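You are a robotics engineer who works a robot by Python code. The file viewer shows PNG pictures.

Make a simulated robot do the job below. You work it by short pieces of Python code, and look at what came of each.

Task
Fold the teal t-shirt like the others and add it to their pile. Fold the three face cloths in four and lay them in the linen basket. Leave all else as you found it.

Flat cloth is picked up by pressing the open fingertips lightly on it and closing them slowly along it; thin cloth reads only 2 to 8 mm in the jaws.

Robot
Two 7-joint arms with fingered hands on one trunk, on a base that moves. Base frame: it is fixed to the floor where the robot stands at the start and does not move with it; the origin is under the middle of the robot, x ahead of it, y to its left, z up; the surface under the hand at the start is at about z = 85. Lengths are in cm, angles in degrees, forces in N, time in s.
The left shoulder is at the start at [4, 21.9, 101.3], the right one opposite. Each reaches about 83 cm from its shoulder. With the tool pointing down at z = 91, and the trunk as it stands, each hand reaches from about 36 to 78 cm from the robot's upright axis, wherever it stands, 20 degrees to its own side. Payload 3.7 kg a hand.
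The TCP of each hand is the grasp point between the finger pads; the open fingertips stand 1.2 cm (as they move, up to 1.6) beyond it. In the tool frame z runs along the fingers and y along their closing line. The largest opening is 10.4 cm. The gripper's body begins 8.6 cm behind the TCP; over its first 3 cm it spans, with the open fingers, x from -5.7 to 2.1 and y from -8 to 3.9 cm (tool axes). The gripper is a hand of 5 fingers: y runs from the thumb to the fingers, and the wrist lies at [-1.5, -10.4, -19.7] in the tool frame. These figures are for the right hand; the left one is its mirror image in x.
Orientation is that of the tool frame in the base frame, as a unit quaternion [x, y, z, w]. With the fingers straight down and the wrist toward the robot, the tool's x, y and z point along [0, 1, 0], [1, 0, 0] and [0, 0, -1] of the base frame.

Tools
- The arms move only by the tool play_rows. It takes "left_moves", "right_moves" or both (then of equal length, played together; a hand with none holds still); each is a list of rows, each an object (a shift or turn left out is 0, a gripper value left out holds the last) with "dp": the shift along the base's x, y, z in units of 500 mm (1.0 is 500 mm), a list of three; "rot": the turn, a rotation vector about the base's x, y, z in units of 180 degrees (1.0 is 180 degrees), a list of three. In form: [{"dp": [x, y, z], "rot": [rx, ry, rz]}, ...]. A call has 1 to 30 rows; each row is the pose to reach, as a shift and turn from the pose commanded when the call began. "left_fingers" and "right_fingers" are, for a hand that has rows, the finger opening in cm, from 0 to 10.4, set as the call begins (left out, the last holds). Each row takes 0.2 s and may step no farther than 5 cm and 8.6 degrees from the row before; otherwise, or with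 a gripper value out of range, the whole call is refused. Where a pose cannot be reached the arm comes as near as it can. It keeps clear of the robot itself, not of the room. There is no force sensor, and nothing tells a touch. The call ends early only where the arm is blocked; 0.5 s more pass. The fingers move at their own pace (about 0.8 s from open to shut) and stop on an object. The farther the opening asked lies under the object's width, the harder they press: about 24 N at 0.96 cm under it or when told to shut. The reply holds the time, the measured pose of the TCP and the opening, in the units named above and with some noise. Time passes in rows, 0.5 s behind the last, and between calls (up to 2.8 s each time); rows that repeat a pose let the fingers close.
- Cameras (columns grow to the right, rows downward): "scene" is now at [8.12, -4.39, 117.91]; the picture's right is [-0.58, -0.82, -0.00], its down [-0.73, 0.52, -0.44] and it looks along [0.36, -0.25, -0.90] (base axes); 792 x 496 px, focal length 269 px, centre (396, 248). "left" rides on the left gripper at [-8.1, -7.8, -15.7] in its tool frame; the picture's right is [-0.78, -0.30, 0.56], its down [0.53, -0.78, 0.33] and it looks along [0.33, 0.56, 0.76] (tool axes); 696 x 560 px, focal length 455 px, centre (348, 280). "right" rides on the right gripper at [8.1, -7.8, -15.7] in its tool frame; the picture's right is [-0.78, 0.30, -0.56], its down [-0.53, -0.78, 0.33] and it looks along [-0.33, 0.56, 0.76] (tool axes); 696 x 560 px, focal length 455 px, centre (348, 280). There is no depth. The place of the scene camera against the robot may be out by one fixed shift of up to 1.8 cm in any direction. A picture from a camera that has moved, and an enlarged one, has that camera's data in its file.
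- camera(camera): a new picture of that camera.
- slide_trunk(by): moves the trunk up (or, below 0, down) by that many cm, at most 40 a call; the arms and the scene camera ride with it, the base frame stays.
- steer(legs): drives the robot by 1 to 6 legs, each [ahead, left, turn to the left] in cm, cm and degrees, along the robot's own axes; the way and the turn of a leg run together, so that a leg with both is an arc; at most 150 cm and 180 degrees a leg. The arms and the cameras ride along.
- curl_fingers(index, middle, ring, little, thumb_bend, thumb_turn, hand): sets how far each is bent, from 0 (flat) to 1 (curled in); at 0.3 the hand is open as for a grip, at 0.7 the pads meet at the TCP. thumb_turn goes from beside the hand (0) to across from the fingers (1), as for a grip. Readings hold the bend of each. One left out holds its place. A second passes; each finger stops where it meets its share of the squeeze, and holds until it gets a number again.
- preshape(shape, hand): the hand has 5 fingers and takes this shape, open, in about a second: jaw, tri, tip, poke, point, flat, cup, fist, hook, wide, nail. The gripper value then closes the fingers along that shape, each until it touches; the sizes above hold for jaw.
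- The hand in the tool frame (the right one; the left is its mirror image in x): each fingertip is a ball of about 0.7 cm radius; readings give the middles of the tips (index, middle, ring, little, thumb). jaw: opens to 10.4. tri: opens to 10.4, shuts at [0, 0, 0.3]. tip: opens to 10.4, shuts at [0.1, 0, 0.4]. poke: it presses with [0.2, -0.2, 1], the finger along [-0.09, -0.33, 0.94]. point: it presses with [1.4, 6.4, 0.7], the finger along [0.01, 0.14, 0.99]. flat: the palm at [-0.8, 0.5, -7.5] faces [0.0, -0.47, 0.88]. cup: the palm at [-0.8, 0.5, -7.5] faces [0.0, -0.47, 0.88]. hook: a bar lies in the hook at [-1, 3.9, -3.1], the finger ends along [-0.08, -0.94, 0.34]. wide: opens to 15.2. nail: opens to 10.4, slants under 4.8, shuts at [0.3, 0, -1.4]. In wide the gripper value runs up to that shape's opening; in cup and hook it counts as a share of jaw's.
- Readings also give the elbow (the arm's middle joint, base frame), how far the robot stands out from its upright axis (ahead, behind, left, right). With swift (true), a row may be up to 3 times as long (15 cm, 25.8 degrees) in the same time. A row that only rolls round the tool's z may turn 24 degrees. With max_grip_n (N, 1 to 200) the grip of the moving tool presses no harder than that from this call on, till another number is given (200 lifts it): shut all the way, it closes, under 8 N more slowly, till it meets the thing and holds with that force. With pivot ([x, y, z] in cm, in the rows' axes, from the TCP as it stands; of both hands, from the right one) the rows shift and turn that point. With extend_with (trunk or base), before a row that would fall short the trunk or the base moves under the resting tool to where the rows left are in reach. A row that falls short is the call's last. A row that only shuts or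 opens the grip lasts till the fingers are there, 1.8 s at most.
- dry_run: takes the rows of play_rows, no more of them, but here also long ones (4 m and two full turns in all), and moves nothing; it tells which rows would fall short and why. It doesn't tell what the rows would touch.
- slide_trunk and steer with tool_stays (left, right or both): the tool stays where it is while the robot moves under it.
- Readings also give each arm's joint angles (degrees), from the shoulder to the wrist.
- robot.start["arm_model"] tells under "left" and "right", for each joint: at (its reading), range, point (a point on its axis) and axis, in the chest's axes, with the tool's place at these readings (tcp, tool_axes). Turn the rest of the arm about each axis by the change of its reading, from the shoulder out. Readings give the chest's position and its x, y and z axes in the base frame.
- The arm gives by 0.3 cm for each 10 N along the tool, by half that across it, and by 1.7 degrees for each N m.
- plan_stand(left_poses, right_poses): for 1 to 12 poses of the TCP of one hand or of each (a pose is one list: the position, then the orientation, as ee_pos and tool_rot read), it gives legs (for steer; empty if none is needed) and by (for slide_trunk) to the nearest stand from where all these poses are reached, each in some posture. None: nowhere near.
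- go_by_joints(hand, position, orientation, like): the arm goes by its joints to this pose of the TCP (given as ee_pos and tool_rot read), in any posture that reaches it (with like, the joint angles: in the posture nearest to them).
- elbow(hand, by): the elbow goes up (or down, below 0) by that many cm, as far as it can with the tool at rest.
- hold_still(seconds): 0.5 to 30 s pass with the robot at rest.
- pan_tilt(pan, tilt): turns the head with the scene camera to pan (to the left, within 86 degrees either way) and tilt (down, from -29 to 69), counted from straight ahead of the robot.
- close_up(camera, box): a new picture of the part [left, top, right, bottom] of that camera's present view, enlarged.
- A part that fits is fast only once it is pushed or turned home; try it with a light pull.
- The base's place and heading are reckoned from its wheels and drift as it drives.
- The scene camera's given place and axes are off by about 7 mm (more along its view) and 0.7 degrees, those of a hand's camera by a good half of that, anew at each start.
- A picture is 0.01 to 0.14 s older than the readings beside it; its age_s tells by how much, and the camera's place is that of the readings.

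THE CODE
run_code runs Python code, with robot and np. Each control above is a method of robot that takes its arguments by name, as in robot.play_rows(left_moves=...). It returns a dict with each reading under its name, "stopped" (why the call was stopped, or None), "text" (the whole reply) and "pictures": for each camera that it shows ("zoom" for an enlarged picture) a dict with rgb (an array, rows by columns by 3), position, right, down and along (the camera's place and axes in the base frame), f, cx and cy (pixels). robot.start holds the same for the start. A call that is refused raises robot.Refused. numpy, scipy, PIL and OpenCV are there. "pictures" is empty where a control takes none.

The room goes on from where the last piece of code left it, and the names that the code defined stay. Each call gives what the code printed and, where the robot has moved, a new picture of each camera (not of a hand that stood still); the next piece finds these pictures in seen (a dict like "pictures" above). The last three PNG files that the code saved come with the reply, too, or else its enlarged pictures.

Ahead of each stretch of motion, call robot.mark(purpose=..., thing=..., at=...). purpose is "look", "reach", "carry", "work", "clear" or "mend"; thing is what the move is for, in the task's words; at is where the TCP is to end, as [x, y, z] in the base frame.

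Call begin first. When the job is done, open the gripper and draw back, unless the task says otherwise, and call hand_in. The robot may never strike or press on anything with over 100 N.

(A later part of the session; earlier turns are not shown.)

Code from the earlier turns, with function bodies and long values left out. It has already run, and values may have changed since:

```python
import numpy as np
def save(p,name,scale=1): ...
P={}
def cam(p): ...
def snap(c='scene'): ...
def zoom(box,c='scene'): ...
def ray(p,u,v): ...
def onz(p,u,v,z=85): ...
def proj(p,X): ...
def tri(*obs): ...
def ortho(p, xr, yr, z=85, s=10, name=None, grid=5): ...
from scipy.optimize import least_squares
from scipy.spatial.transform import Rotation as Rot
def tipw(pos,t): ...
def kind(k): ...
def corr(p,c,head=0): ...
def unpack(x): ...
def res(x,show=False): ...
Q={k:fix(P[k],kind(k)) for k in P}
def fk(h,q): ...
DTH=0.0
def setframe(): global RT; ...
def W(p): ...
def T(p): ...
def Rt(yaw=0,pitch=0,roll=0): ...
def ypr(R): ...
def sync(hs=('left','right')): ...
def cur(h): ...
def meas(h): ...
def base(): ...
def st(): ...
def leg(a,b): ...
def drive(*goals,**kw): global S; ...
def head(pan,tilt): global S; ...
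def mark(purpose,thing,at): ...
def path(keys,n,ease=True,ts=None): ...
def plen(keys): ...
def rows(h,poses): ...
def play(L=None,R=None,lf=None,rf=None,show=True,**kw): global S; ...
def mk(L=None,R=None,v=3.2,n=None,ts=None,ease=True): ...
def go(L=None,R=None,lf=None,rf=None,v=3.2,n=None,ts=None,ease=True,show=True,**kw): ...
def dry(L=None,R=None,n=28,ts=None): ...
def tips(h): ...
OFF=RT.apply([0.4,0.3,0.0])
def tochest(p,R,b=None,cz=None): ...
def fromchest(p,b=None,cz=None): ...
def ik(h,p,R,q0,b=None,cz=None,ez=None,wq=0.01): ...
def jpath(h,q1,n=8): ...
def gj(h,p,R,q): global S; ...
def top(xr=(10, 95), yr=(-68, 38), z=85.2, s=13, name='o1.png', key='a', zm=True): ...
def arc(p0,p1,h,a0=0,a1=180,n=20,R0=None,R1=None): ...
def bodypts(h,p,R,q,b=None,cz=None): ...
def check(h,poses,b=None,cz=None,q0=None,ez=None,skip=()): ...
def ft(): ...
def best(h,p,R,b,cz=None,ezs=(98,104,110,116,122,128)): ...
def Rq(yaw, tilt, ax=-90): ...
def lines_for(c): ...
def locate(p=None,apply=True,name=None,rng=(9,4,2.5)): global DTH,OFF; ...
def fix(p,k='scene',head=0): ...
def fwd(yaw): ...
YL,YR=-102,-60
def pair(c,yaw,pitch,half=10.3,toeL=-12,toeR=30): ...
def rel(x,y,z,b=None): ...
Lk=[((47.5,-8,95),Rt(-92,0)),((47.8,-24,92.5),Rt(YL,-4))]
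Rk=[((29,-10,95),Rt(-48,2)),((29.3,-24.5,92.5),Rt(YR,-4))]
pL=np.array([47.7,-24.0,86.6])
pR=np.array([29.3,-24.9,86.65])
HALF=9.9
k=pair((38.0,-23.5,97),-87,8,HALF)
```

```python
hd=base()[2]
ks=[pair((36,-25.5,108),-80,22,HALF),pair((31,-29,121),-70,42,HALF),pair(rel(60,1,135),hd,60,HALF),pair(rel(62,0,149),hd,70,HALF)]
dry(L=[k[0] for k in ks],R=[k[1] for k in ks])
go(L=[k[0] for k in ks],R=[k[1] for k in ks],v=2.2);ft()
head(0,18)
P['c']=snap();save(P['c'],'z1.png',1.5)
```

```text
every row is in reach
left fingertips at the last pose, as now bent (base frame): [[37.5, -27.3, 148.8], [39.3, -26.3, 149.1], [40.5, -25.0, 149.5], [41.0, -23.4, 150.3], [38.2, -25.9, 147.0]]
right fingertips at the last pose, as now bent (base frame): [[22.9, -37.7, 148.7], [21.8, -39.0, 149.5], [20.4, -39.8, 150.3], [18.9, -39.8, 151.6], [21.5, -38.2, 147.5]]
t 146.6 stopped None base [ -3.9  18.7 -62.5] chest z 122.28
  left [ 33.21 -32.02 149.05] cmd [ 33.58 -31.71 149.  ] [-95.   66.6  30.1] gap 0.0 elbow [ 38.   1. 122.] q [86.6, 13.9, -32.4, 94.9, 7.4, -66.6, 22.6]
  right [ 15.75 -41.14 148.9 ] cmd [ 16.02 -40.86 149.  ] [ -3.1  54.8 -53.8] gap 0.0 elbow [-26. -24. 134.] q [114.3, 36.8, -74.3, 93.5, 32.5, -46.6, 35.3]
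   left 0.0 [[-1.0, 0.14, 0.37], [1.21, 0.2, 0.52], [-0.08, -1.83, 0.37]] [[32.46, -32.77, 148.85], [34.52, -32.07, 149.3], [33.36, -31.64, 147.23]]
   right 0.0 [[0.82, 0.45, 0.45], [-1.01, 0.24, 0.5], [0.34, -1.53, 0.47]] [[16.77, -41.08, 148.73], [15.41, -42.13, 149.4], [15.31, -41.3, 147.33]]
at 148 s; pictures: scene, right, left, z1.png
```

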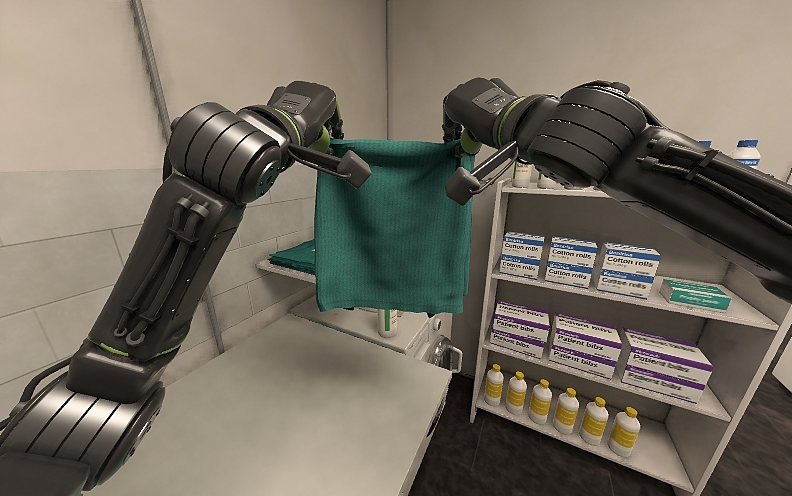

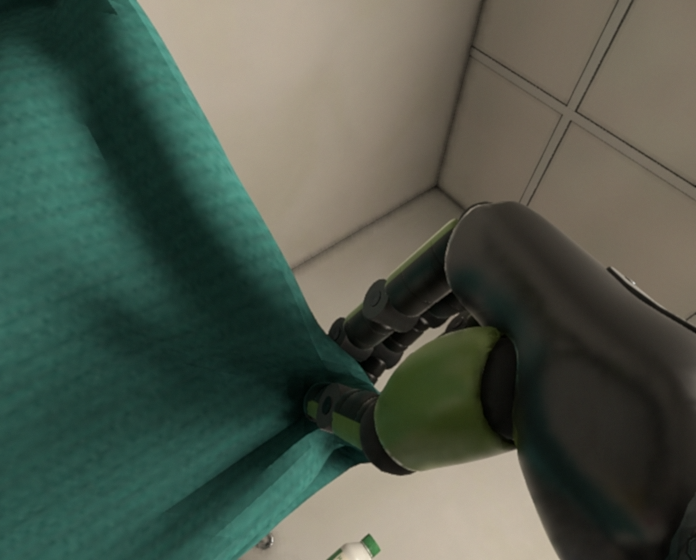

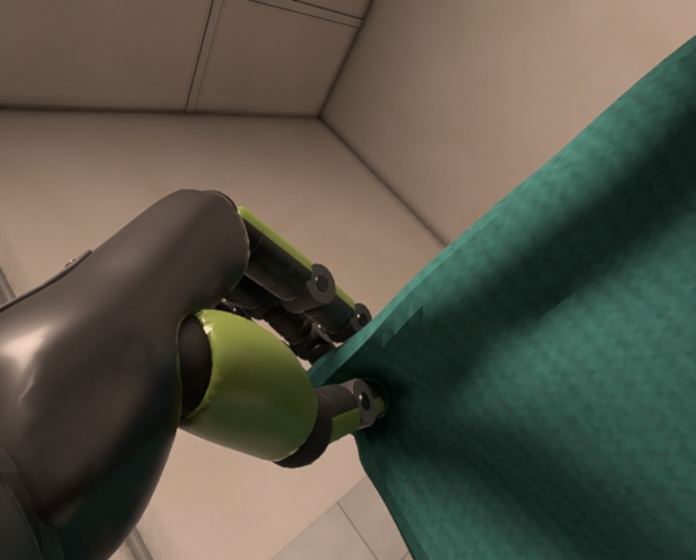

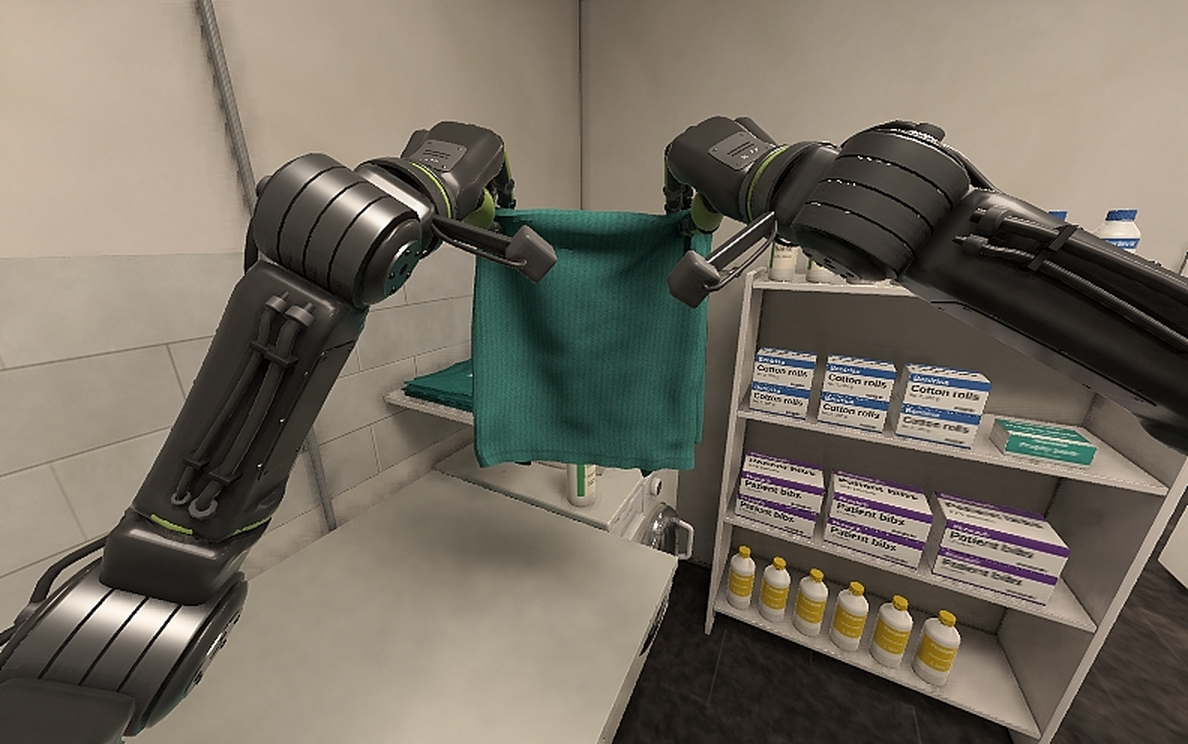

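```python
save(zoom([290,120,500,335]),'z1.png',1.6)
drive((1,-67,0))
head(0,30)
locate(name='loc.png')
st()
```

```text
[[51.08, -74.38, 62.46]]
t 153.6 stopped None base [  1.6 -65.    1.5] chest z 122.33
  left [ 63.7  -54.14 148.94] cmd [ 63.7  -54.14 148.94] [-31.4  66.6  30.1] gap 0.0 elbow [ 36. -35. 122.] q [86.5, 14.0, -32.4, 95.0, 7.4, -66.5, 22.6]
  right [ 64.09 -73.82 148.85] cmd [ 64.09 -73.82 148.85] [ 60.6  54.7 -53.8] gap 0.0 elbow [  31. -103.  134.] q [114.3, 36.7, -74.3, 93.5, 32.4, -46.7, 35.4]
shift [-0.44  0.84  0.49] inliers [(0, 55, 0.01), (2, 5, -0.28), (4, 29, -0.02), (5, 19, -0.07)]
base now [  1.8 -65.4   1.1]
t 155.0 stopped None base [  1.8 -65.4   1.1] chest z 122.33
  left [ 63.92 -55.06 148.95] cmd [ 63.93 -55.1  148.94] [-31.8  66.6  30.1] gap 0.0 elbow [ 36. -36. 122.] q [86.5, 14.0, -32.4, 95.0, 7.5, -66.4, 22.6]
  right [ 64.19 -74.53 148.97] cmd [ 64.16 -74.78 148.85] [ 59.9  54.7 -53.7] gap 0.0 elbow [  31. -104.  134.] q [114.2, 36.7, -74.3, 93.5, 32.3, -46.8, 35.5]
at 155 s; pictures: scene, right, left, z1.png, loc.png
```

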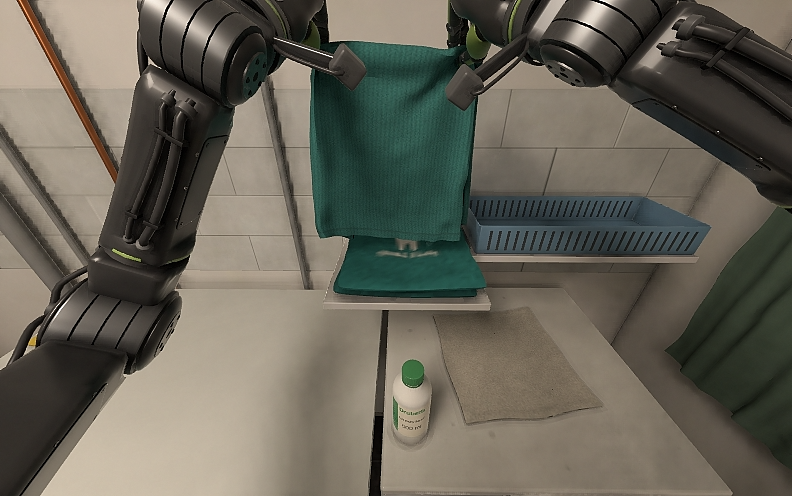

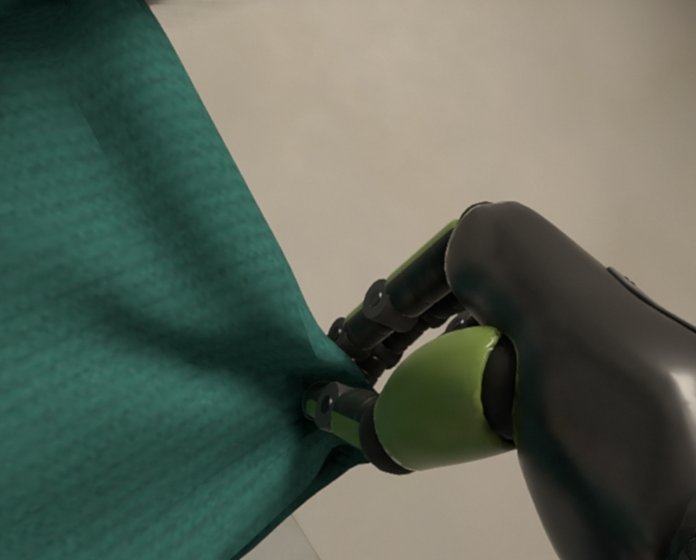

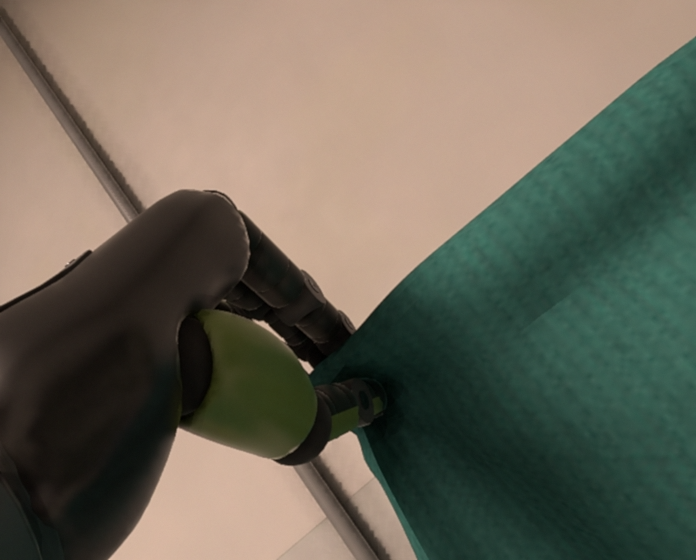

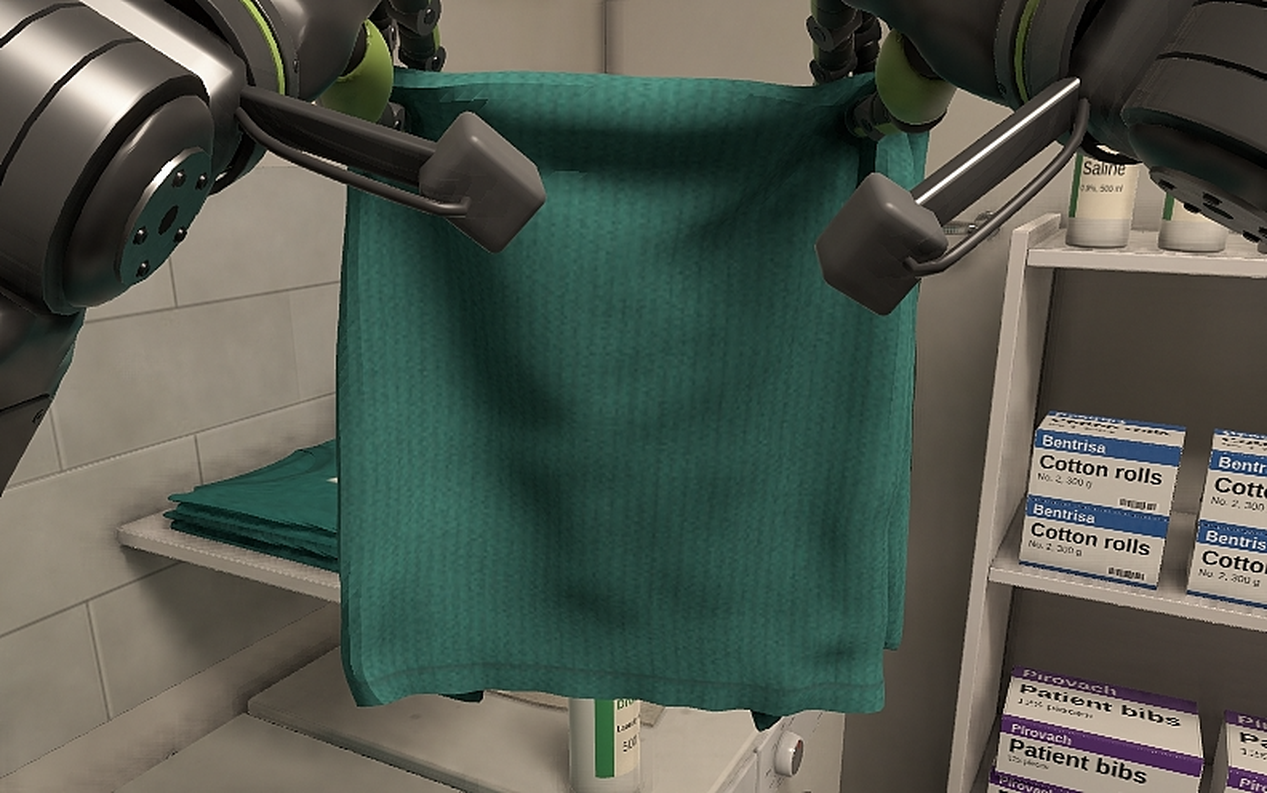

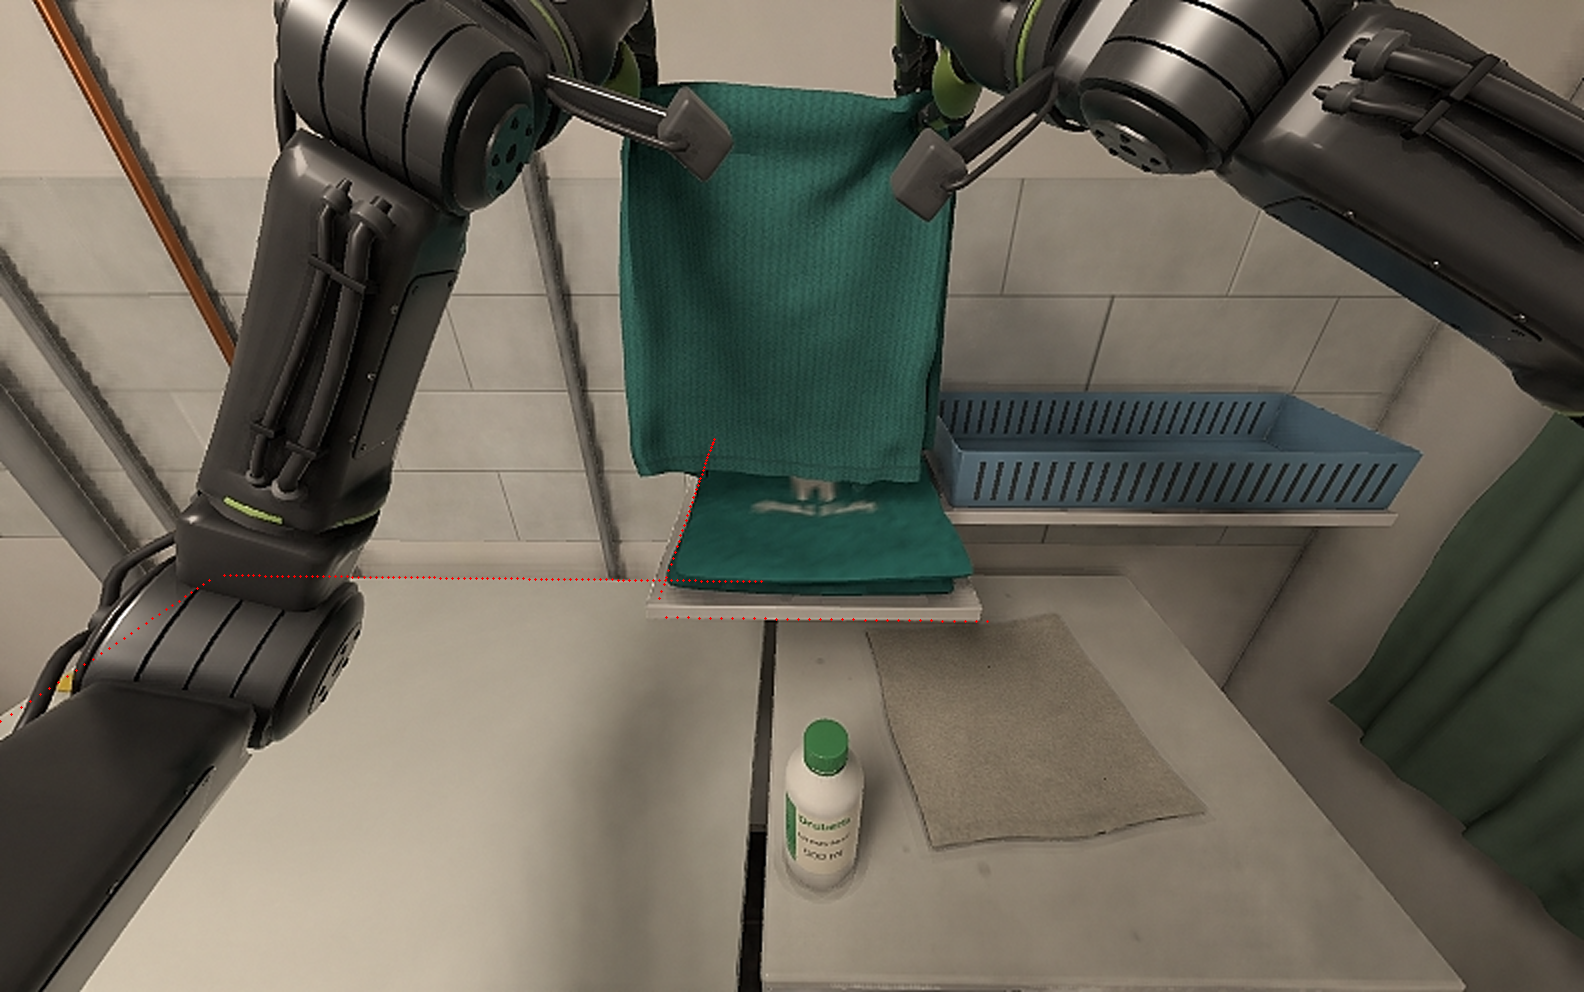

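```python
LM={'sfl':(54.1,-53.35,108.05),'sfr':(54.05,-84.15,108.05),'sflt':(54.2,-53.4,109.6),'sbl':(92.1,-53.5,109.6),'bfr':(71.4,-137.1,117.05),'bbr':(90.9,-137.1,117.05),'bfl':(71.9,-86.1,117),'bbl':(91.2,-85.9,117.05),'wfl':(35.3,-63.9,84.8),'tnr':(18.25,-61.75,85),'tfr':(87.45,-61.75,85),'tnl':(18.25,33.3,85),'tfl':(87.45,33.3,85)}
def locpts(p,obs,apply=True):
    global OFF,DTH
    q=fix(p);piv=np.array([60,-70,0.])
    tf=lambda X,x:Rot.from_euler('z',x[2],degrees=True).apply(np.array(X,float)-piv)+piv+[x[0],x[1],0]
    f=lambda x:np.concatenate([proj(q,tf(LM[k],x))-np.array(v) for k,v in obs.items()])
    s=least_squares(f,np.zeros(3),loss='soft_l1');print('shift',np.round(s.x,2),'res',np.round(s.fun,1))
    if apply: OFF=W(tf((0,0,0),s.x));DTH+=s.x[2];setframe();print('base now',np.round(base(),1))
p=snap()
locpts(p,{'sfl':(323,308.5),'sfr':(490.5,311),'bfr':(710.5,226.5),'bbr':(643,197.5),'bfl':(480.5,226.5),'wfl':(383,491.5)})
st();ft()
save(zoom([300,0,500,125]),'z1.png',1.6)
```

```text
shift [-0.25  0.92  0.88] res [ 1.6  2.1 -0.2  0.1  0.2  0.3 -0.8 -0.5  1.8 -0.7 -3.4 -0.2]
base now [  2.1 -65.5   0.2]
t 155.0 stopped None base [  2.1 -65.5   0.2] chest z 122.33
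  left [ 64.39 -56.04 148.95] cmd [ 64.4  -56.09 148.94] [-32.7  66.6  30.1] gap 0.0 elbow [ 37. -37. 122.] q [86.5, 14.0, -32.4, 95.0, 7.5, -66.4, 22.6]
  right [ 64.36 -75.52 148.97] cmd [ 64.32 -75.77 148.85] [ 59.1  54.7 -53.7] gap 0.0 elbow [  30. -105.  134.] q [114.2, 36.7, -74.3, 93.5, 32.3, -46.8, 35.5]
   left 0.0 [[-0.15, 0.25, 0.41], [1.23, 0.05, 0.48], [0.04, -1.69, 0.28]] [[64.84, -56.25, 149.01], [64.95, -54.86, 149.08], [64.09, -55.64, 147.31]]
   right 0.0 [[0.82, 0.45, 0.45], [-1.01, 0.24, 0.5], [0.26, -1.39, 0.38]] [[64.78, -74.59, 148.8], [65.08, -76.28, 149.47], [64.27, -75.99, 147.58]]
at 155 s; pictures: z1.png
```

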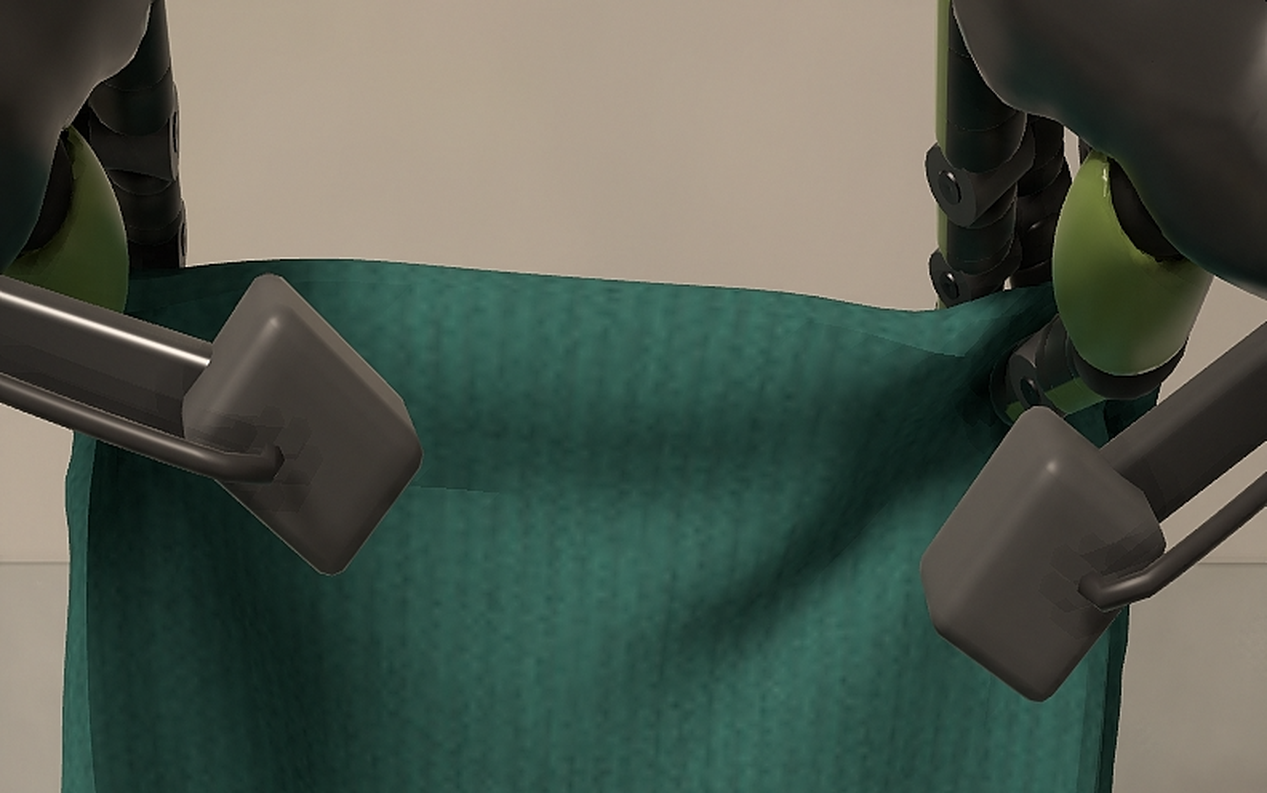

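```python
def onu(p,u,v,U):
    o,d=ray(p,u,v);return np.round(o+d*(U-o[0])/d[0],1)
q=fix(p)
print('hem',onu(q,319,235,65),onu(q,460,241,65),'sides',onu(q,310,125,66),onu(q,475,125,66),onu(q,468,215,67))
print('pile',onz(q,336,287,113),onz(q,486,287,113), onz(q,332,293,111),onz(q,477,294,111))
WC=-68.6
def pr2(u,z,pitch,w=WC): return pair((u,w,z),0,pitch,HALF)
for ru in(2.1,5.5):
    b=np.array([ru,-65.5,0])
    ks=[pr2(80,149,76),pr2(87,149,82),pr2(87,145,82),pr2(85,141,80)]
    check('left',[k[0] for k in ks],b);check('right',[k[1] for k in ks],b)
ks=[pr2(80,149.5,76),pr2(87,148.5,82),pr2(87,145,82)]
dry(L=[k[0] for k in ks],R=[k[1] for k in ks],n=14)
```

```text
hem [ 65.  -51.1 118.2] [ 65.  -79.7 116.9] sides [ 66.  -52.2 138.4] [ 66.  -79.8 138.4] [ 67.  -81.1 121.7]
pile [ 54.9 -55.9 113. ] [ 55.  -82.8 113. ] [ 55.6 -54.8 111. ] [ 55.4 -81.6 111. ]
left [ 80.  -58.7 149. ] [-41.3  71.6  39.8] q [94, 0, -33, 45, -8, -26, 29] err 0.0 lim 23 el [38, -45, 126] (np.float64(14.6), 'fing', 'wall')
left [ 87.  -58.7 149. ] [-56.8  75.6  55.9] q [106, -13, 46, 7, -46, 8, -12] err 2.99 lim 5 el [36, -49, 132] (np.float64(8.1), 'fing', 'wall')
left [ 87.  -58.7 145. ] [-56.8  75.6  55.9] q [102, -13, 47, 7, -47, 11, -12] err 1.89 lim 5 el [36, -49, 130] (np.float64(8.1), 'fing', 'wall')
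left [ 85.  -58.7 141. ] [-50.8  74.4  49.7] q [101, -12, 53, 2, -42, 14, -23] err 0.91 lim 0 el [37, -48, 130] (np.float64(10.0), 'fing', 'wall')
right [ 80.  -78.5 149. ] [ 67.3  57.2 -63.5] q [111, 20, -83, 46, 34, -11, 27] err 0.0 lim 43 el [34, -96, 134] (np.float64(14.7), 'fing', 'wall')
right [ 87.  -78.5 149. ] [ 76.4  59.  -74.3] q [109, 1, -82, 8, 20, 12, 37] err 2.66 lim 6 el [36, -86, 133] (np.float64(8.2), 'fing', 'wall')
right [ 87.  -78.5 145. ] [ 76.4  59.  -74.3] q [105, 1, -79, 8, 26, 14, 27] err 1.48 lim 6 el [37, -86, 131] (np.float64(8.2), 'fing', 'wall')
right [ 85.  -78.5 141. ] [ 73.3  58.5 -70.6] q [103, -1, -83, 2, 25, 18, 32] err 1.34 lim 0 el [37, -85, 130] (np.float64(10.1), 'fing', 'wall')
left [ 80.  -58.7 149. ] [-41.3  71.6  39.8] q [90, 4, -34, 60, -6, -35, 28] err 0.0 lim 27 el [41, -42, 124] (np.float64(14.6), 'fing', 'wall')
left [ 87.  -58.7 149. ] [-56.8  75.6  55.9] q [104, -5, -47, 16, -63, -10, 97] err 0.01 lim 14 el [40, -48, 131] (np.float64(8.1), 'fing', 'wall')
left [ 87.  -58.7 145. ] [-56.8  75.6  55.9] q [95, 0, -50, 32, -49, -16, 85] err 0.0 lim 23 el [41, -45, 127] (np.float64(8.1), 'fing', 'wall')
left [ 85.  -58.7 141. ] [-50.8  74.4  49.7] q [89, 8, -56, 50, -33, -26, 73] err 0.0 lim 31 el [41, -41, 123] (np.float64(10.0), 'fing', 'wall')
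right [ 80.  -78.5 149. ] [ 67.3  57.2 -63.5] q [109, 26, -77, 61, 27, -20, 30] err 0.0 lim 49 el [37, -100, 132] (np.float64(14.7), 'fing', 'wall')
right [ 87.  -78.5 149. ] [ 76.4  59.  -74.3] q [109, 8, -81, 22, 25, 5, 30] err 0.0 lim 20 el [39, -90, 133] (np.float64(8.2), 'fing', 'wall')
right [ 87.  -78.5 145. ] [ 76.4  59.  -74.3] q [109, 14, -96, 35, 111, 10, -43] err 0.0 lim 33 el [39, -93, 132] (np.float64(8.2), 'fing', 'wall')
right [ 85.  -78.5 141. ] [ 73.3  58.5 -70.6] q [113, 21, -111, 53, 140, 20, -60] err 0.0 lim 24 el [38, -97, 134] (np.float64(10.1), 'fing', 'wall')
left hand would fall short: row 10, 11, 12, 13, 14 (row 10: the arm is stretched; short by 1.5 cm and 1.0 degrees; no clear posture reaches the last pose from here; it does with the base 10.0 cm ahead and 0.0 to the left; with extend_with the robot looks for a place from which the rows are in reach)
right hand would fall short: row 10, 11, 12, 13, 14 (row 10: the arm is stretched; short by 1.3 cm and 1.0 degrees; no clear posture reaches the last pose from here; it does with the base 10.0 cm ahead and 0.0 to the left; with extend_with the robot looks for a place from which the rows are in reach)
left fingertips at the last pose, as now bent (base frame): [[94.1, -43.1, 145.1], [94.0, -41.7, 145.3], [93.3, -40.3, 145.6], [92.0, -39.1, 146.2], [93.7, -42.6, 143.3]]
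right fingertips at the last pose, as now bent (base frame): [[97.3, -61.4, 145.0], [97.7, -63.1, 145.7], [97.6, -64.8, 146.5], [96.8, -66.1, 147.6], [97.3, -62.8, 143.7]]
at 155 s; pictures: scene
```

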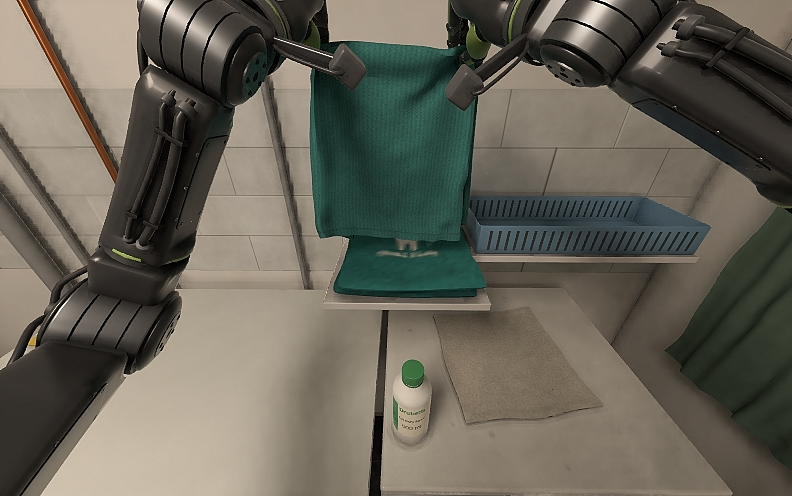

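```python
head(0,66)
P['d']=snap();Q['d']=fix(P['d']);save(P['d'],'z1.png',2);print(cam(Q['d']))
```

```text
{'position': array([ 12.217, -66.722, 136.98 ]), 'right': array([ 0.003, -1.   , -0.   ]), 'down': array([-0.915, -0.002, -0.402]), 'along': array([ 0.402,  0.001, -0.915]), 'f': np.float64(269.0), 'cx': np.float64(396.0), 'cy': np.float64(248.0), 'age_s': np.float64(0.04), 'rgb': None}
at 157 s; pictures: scene, z1.png
```

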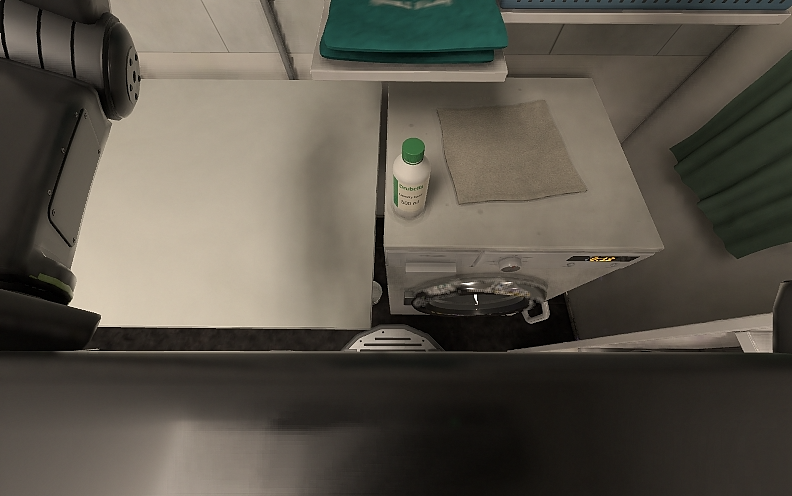

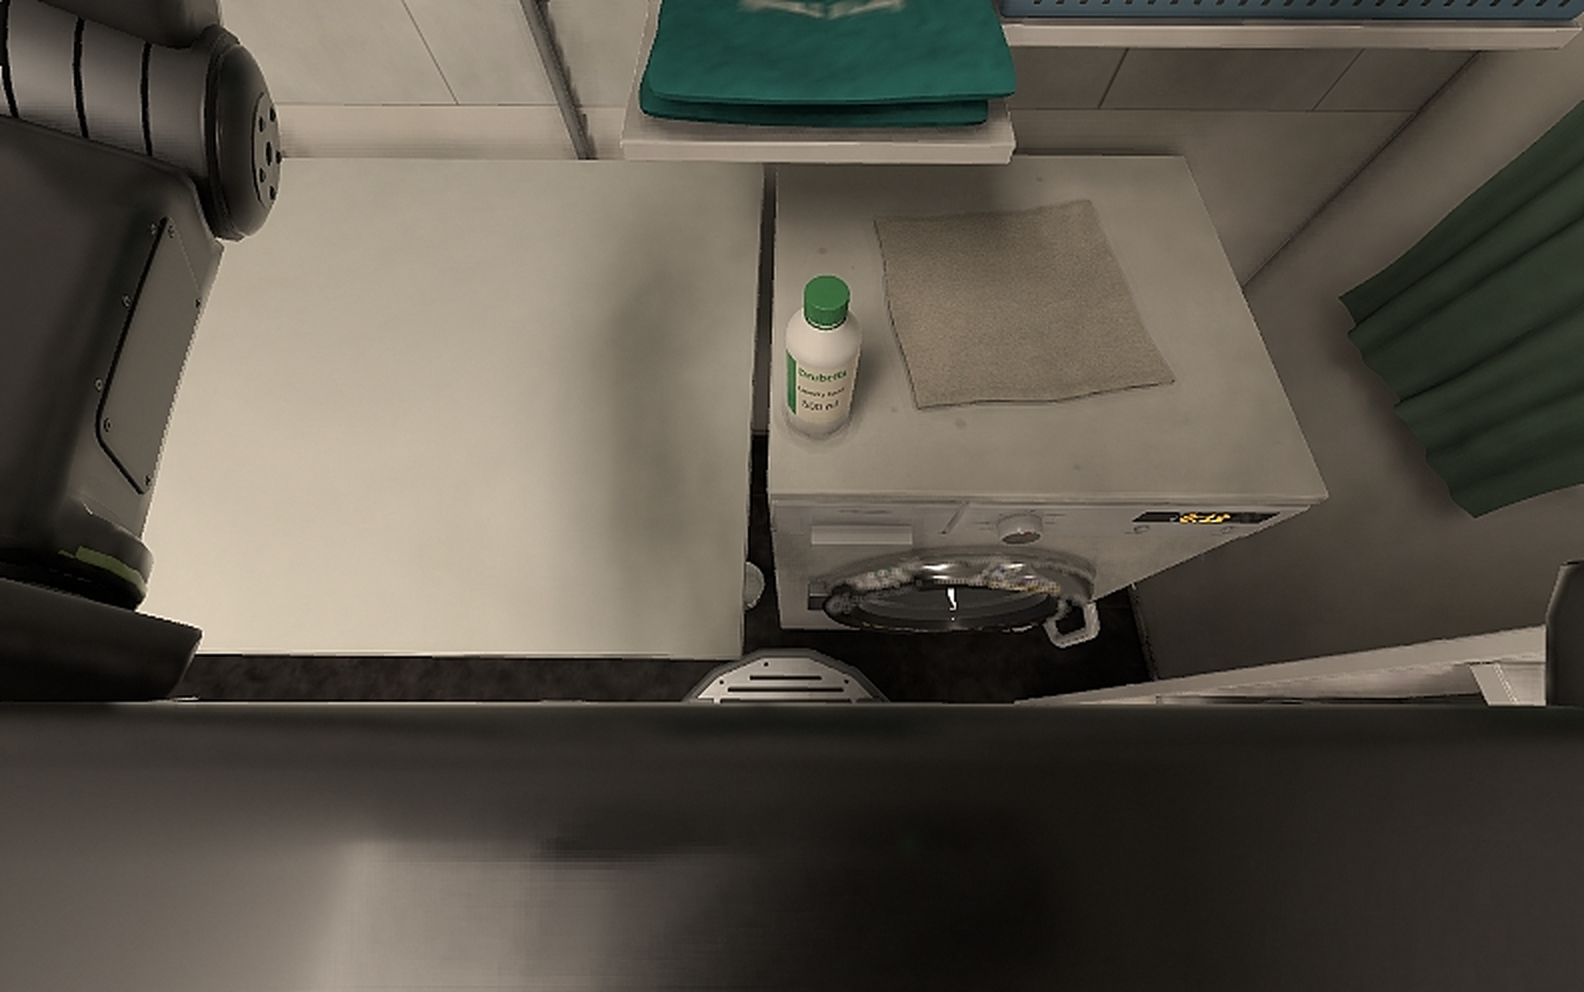

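```python
head(0,25)
drive((6.8,-64.8,0))
p=snap();save(p,'z1.png',2)
WC=-68.8
ks=[pr2(80,149.5,76,WC),pr2(87.8,147.5,82,WC)]
dry(L=[k[0] for k in ks],R=[k[1] for k in ks],n=14)
```

```text
[[4.71, 0.66, -0.17]]
t 163.0 stopped None base [  6.7 -64.6   0.1] chest z 122.31
  left [ 69.4  -55.57 148.77] cmd [ 69.4  -55.57 148.77] [-32.5  66.4  29.8] gap 0.0 elbow [ 42. -36. 122.] q [86.4, 14.0, -32.4, 95.1, 7.3, -66.5, 22.6]
  right [ 69.29 -75.   148.73] cmd [ 69.29 -75.   148.73] [ 58.8  54.6 -53.6] gap 0.0 elbow [  35. -104.  134.] q [114.2, 36.7, -74.3, 93.5, 32.2, -46.8, 35.5]
every row is in reach
left fingertips at the last pose, as now bent (base frame): [[94.7, -43.3, 147.7], [94.6, -41.9, 147.8], [93.9, -40.6, 148.1], [92.5, -39.3, 148.8], [94.2, -42.8, 145.9]]
right fingertips at the last pose, as now bent (base frame): [[97.9, -61.8, 147.5], [98.3, -63.4, 148.2], [98.2, -65.1, 149.0], [97.3, -66.5, 150.1], [97.8, -63.2, 146.2]]
at 165 s; pictures: scene, right, left, z1.png
```

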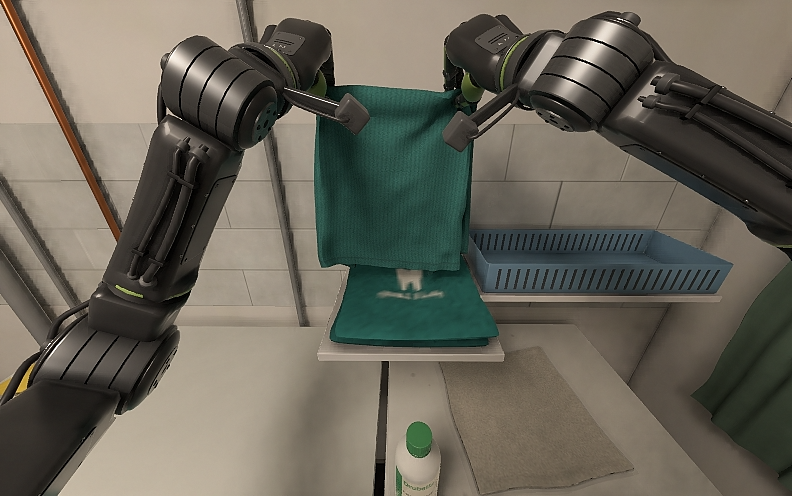

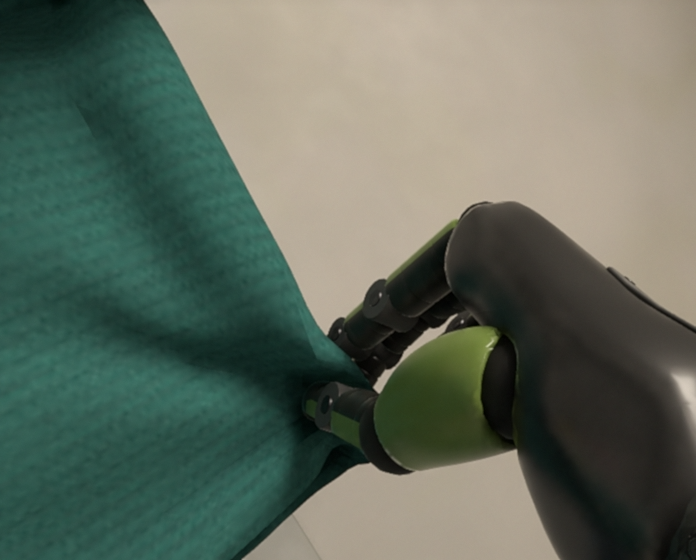

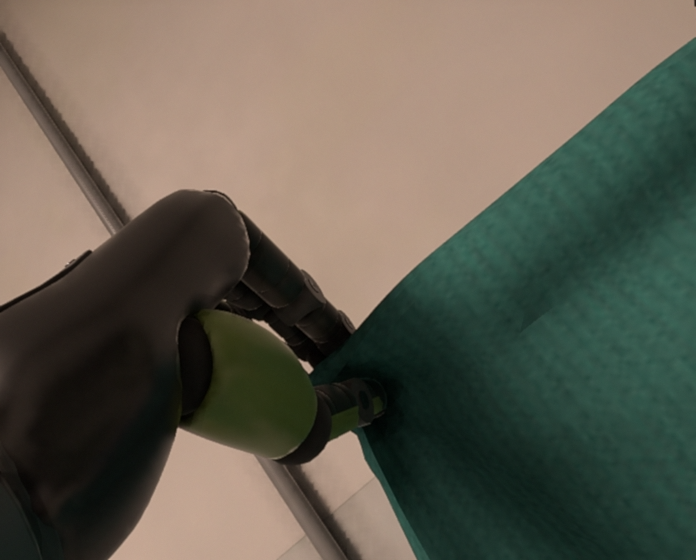

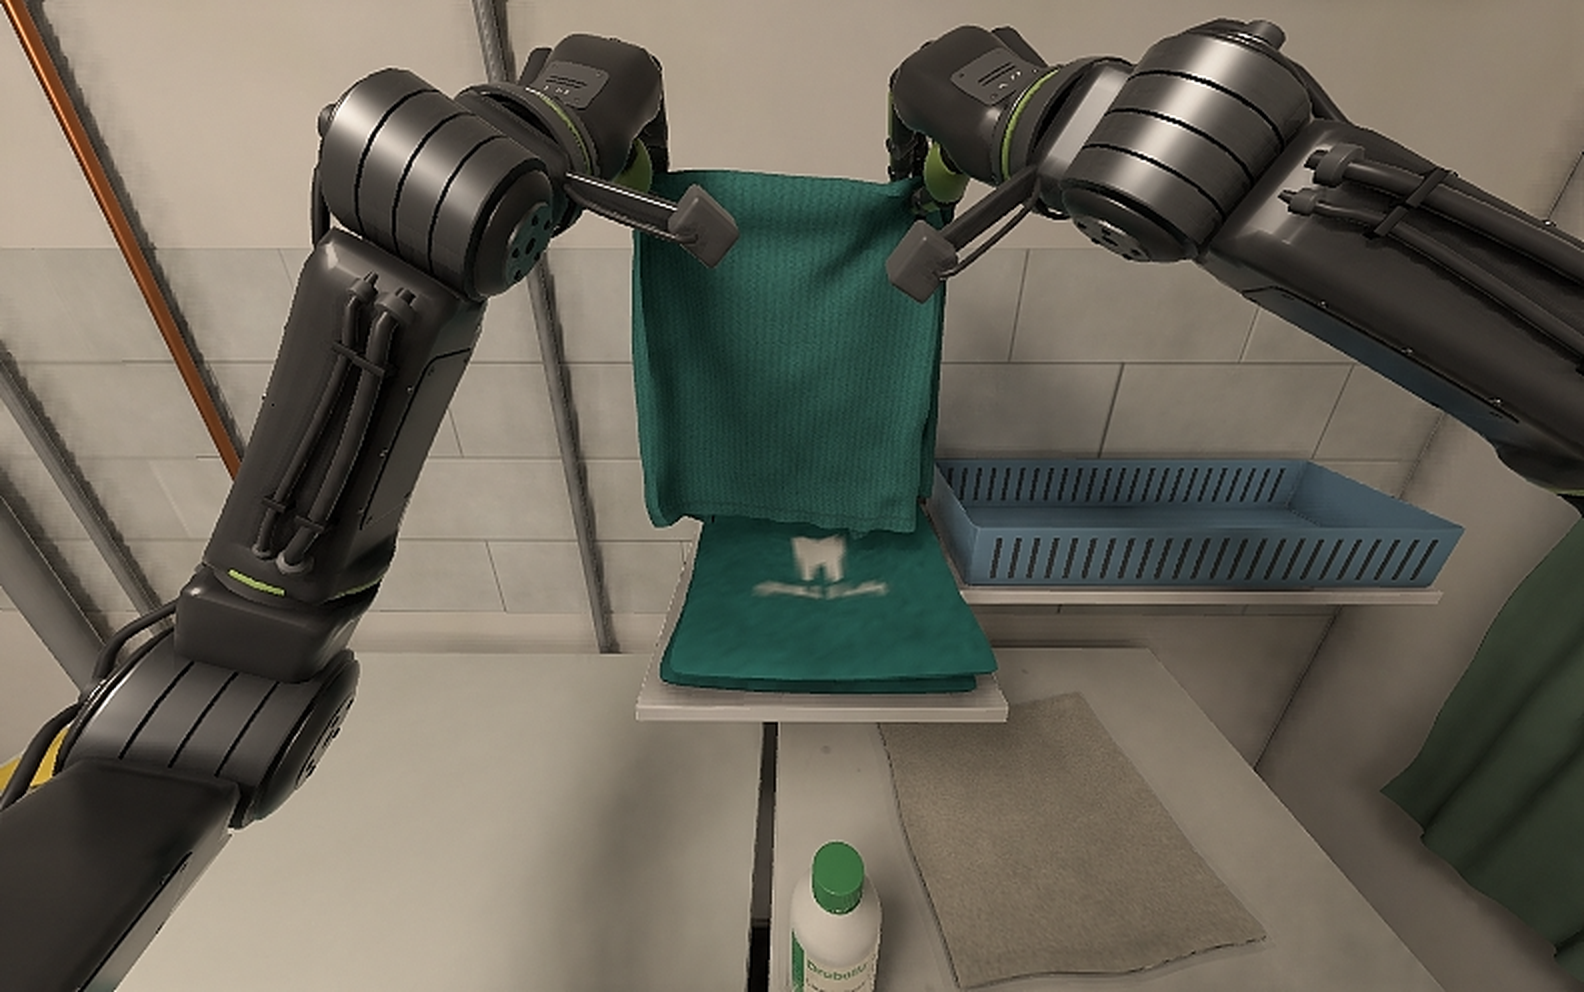

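```python
locpts(p,{'sfl':(318.5,360),'sfr':(503.5,360.5),'bfr':(732.5,263.5),'bbr':(652.5,230),'bfl':(488,264)})
def pr2(u,z,pitch,w=-68.8):
    l,r=pair((u,w,z),0,pitch,HALF);return l,(r[0]+[0,0,0.6],r[1])
ks=[pr2(80,149,76),pr2(87.8,147.3,82)]
dry(L=[k[0] for k in ks],R=[k[1] for k in ks],n=14)
go(L=[k[0] for k in ks],R=[k[1] for k in ks],n=15,max_grip_n=17)
P['e']=zoom([320,100,520,320]);save(P['e'],'z1.png',2)
```

```text
shift [ 0.21  0.12 -0.32] res [ 0.7  0.2 -1.1  0.6 -0.7  1.2  0.1  0.5  1.1 -0.8]
base now [  6.5 -65.    0.4]
every row is in reach
left fingertips at the last pose, as now bent (base frame): [[95.0, -43.3, 147.5], [94.9, -42.0, 147.6], [94.2, -40.6, 147.9], [92.8, -39.3, 148.6], [94.5, -42.8, 145.7]]
right fingertips at the last pose, as now bent (base frame): [[98.1, -61.8, 147.9], [98.4, -63.4, 148.6], [98.3, -65.1, 149.4], [97.4, -66.5, 150.5], [98.0, -63.2, 146.6]]
t 169.0 stopped None base [  6.4 -65.    0.4] chest z 122.31
  left [ 87.69 -59.08 147.49] cmd [ 87.8 -58.9 147.3] [-57.2  75.8  56.4] gap 0.0 elbow [ 41. -48. 127.] q [94.8, -6.0, -25.2, 30.1, -47.1, -11.1, 57.9]
  right [ 87.45 -78.94 148.05] cmd [ 87.8 -78.7 147.9] [ 76.7  59.4 -74.5] gap 0.0 elbow [ 41. -93. 131.] q [104.2, 14.7, -69.4, 35.6, 20.1, -1.7, 24.6]
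at 170 s; pictures: scene, right, left, z1.png
```

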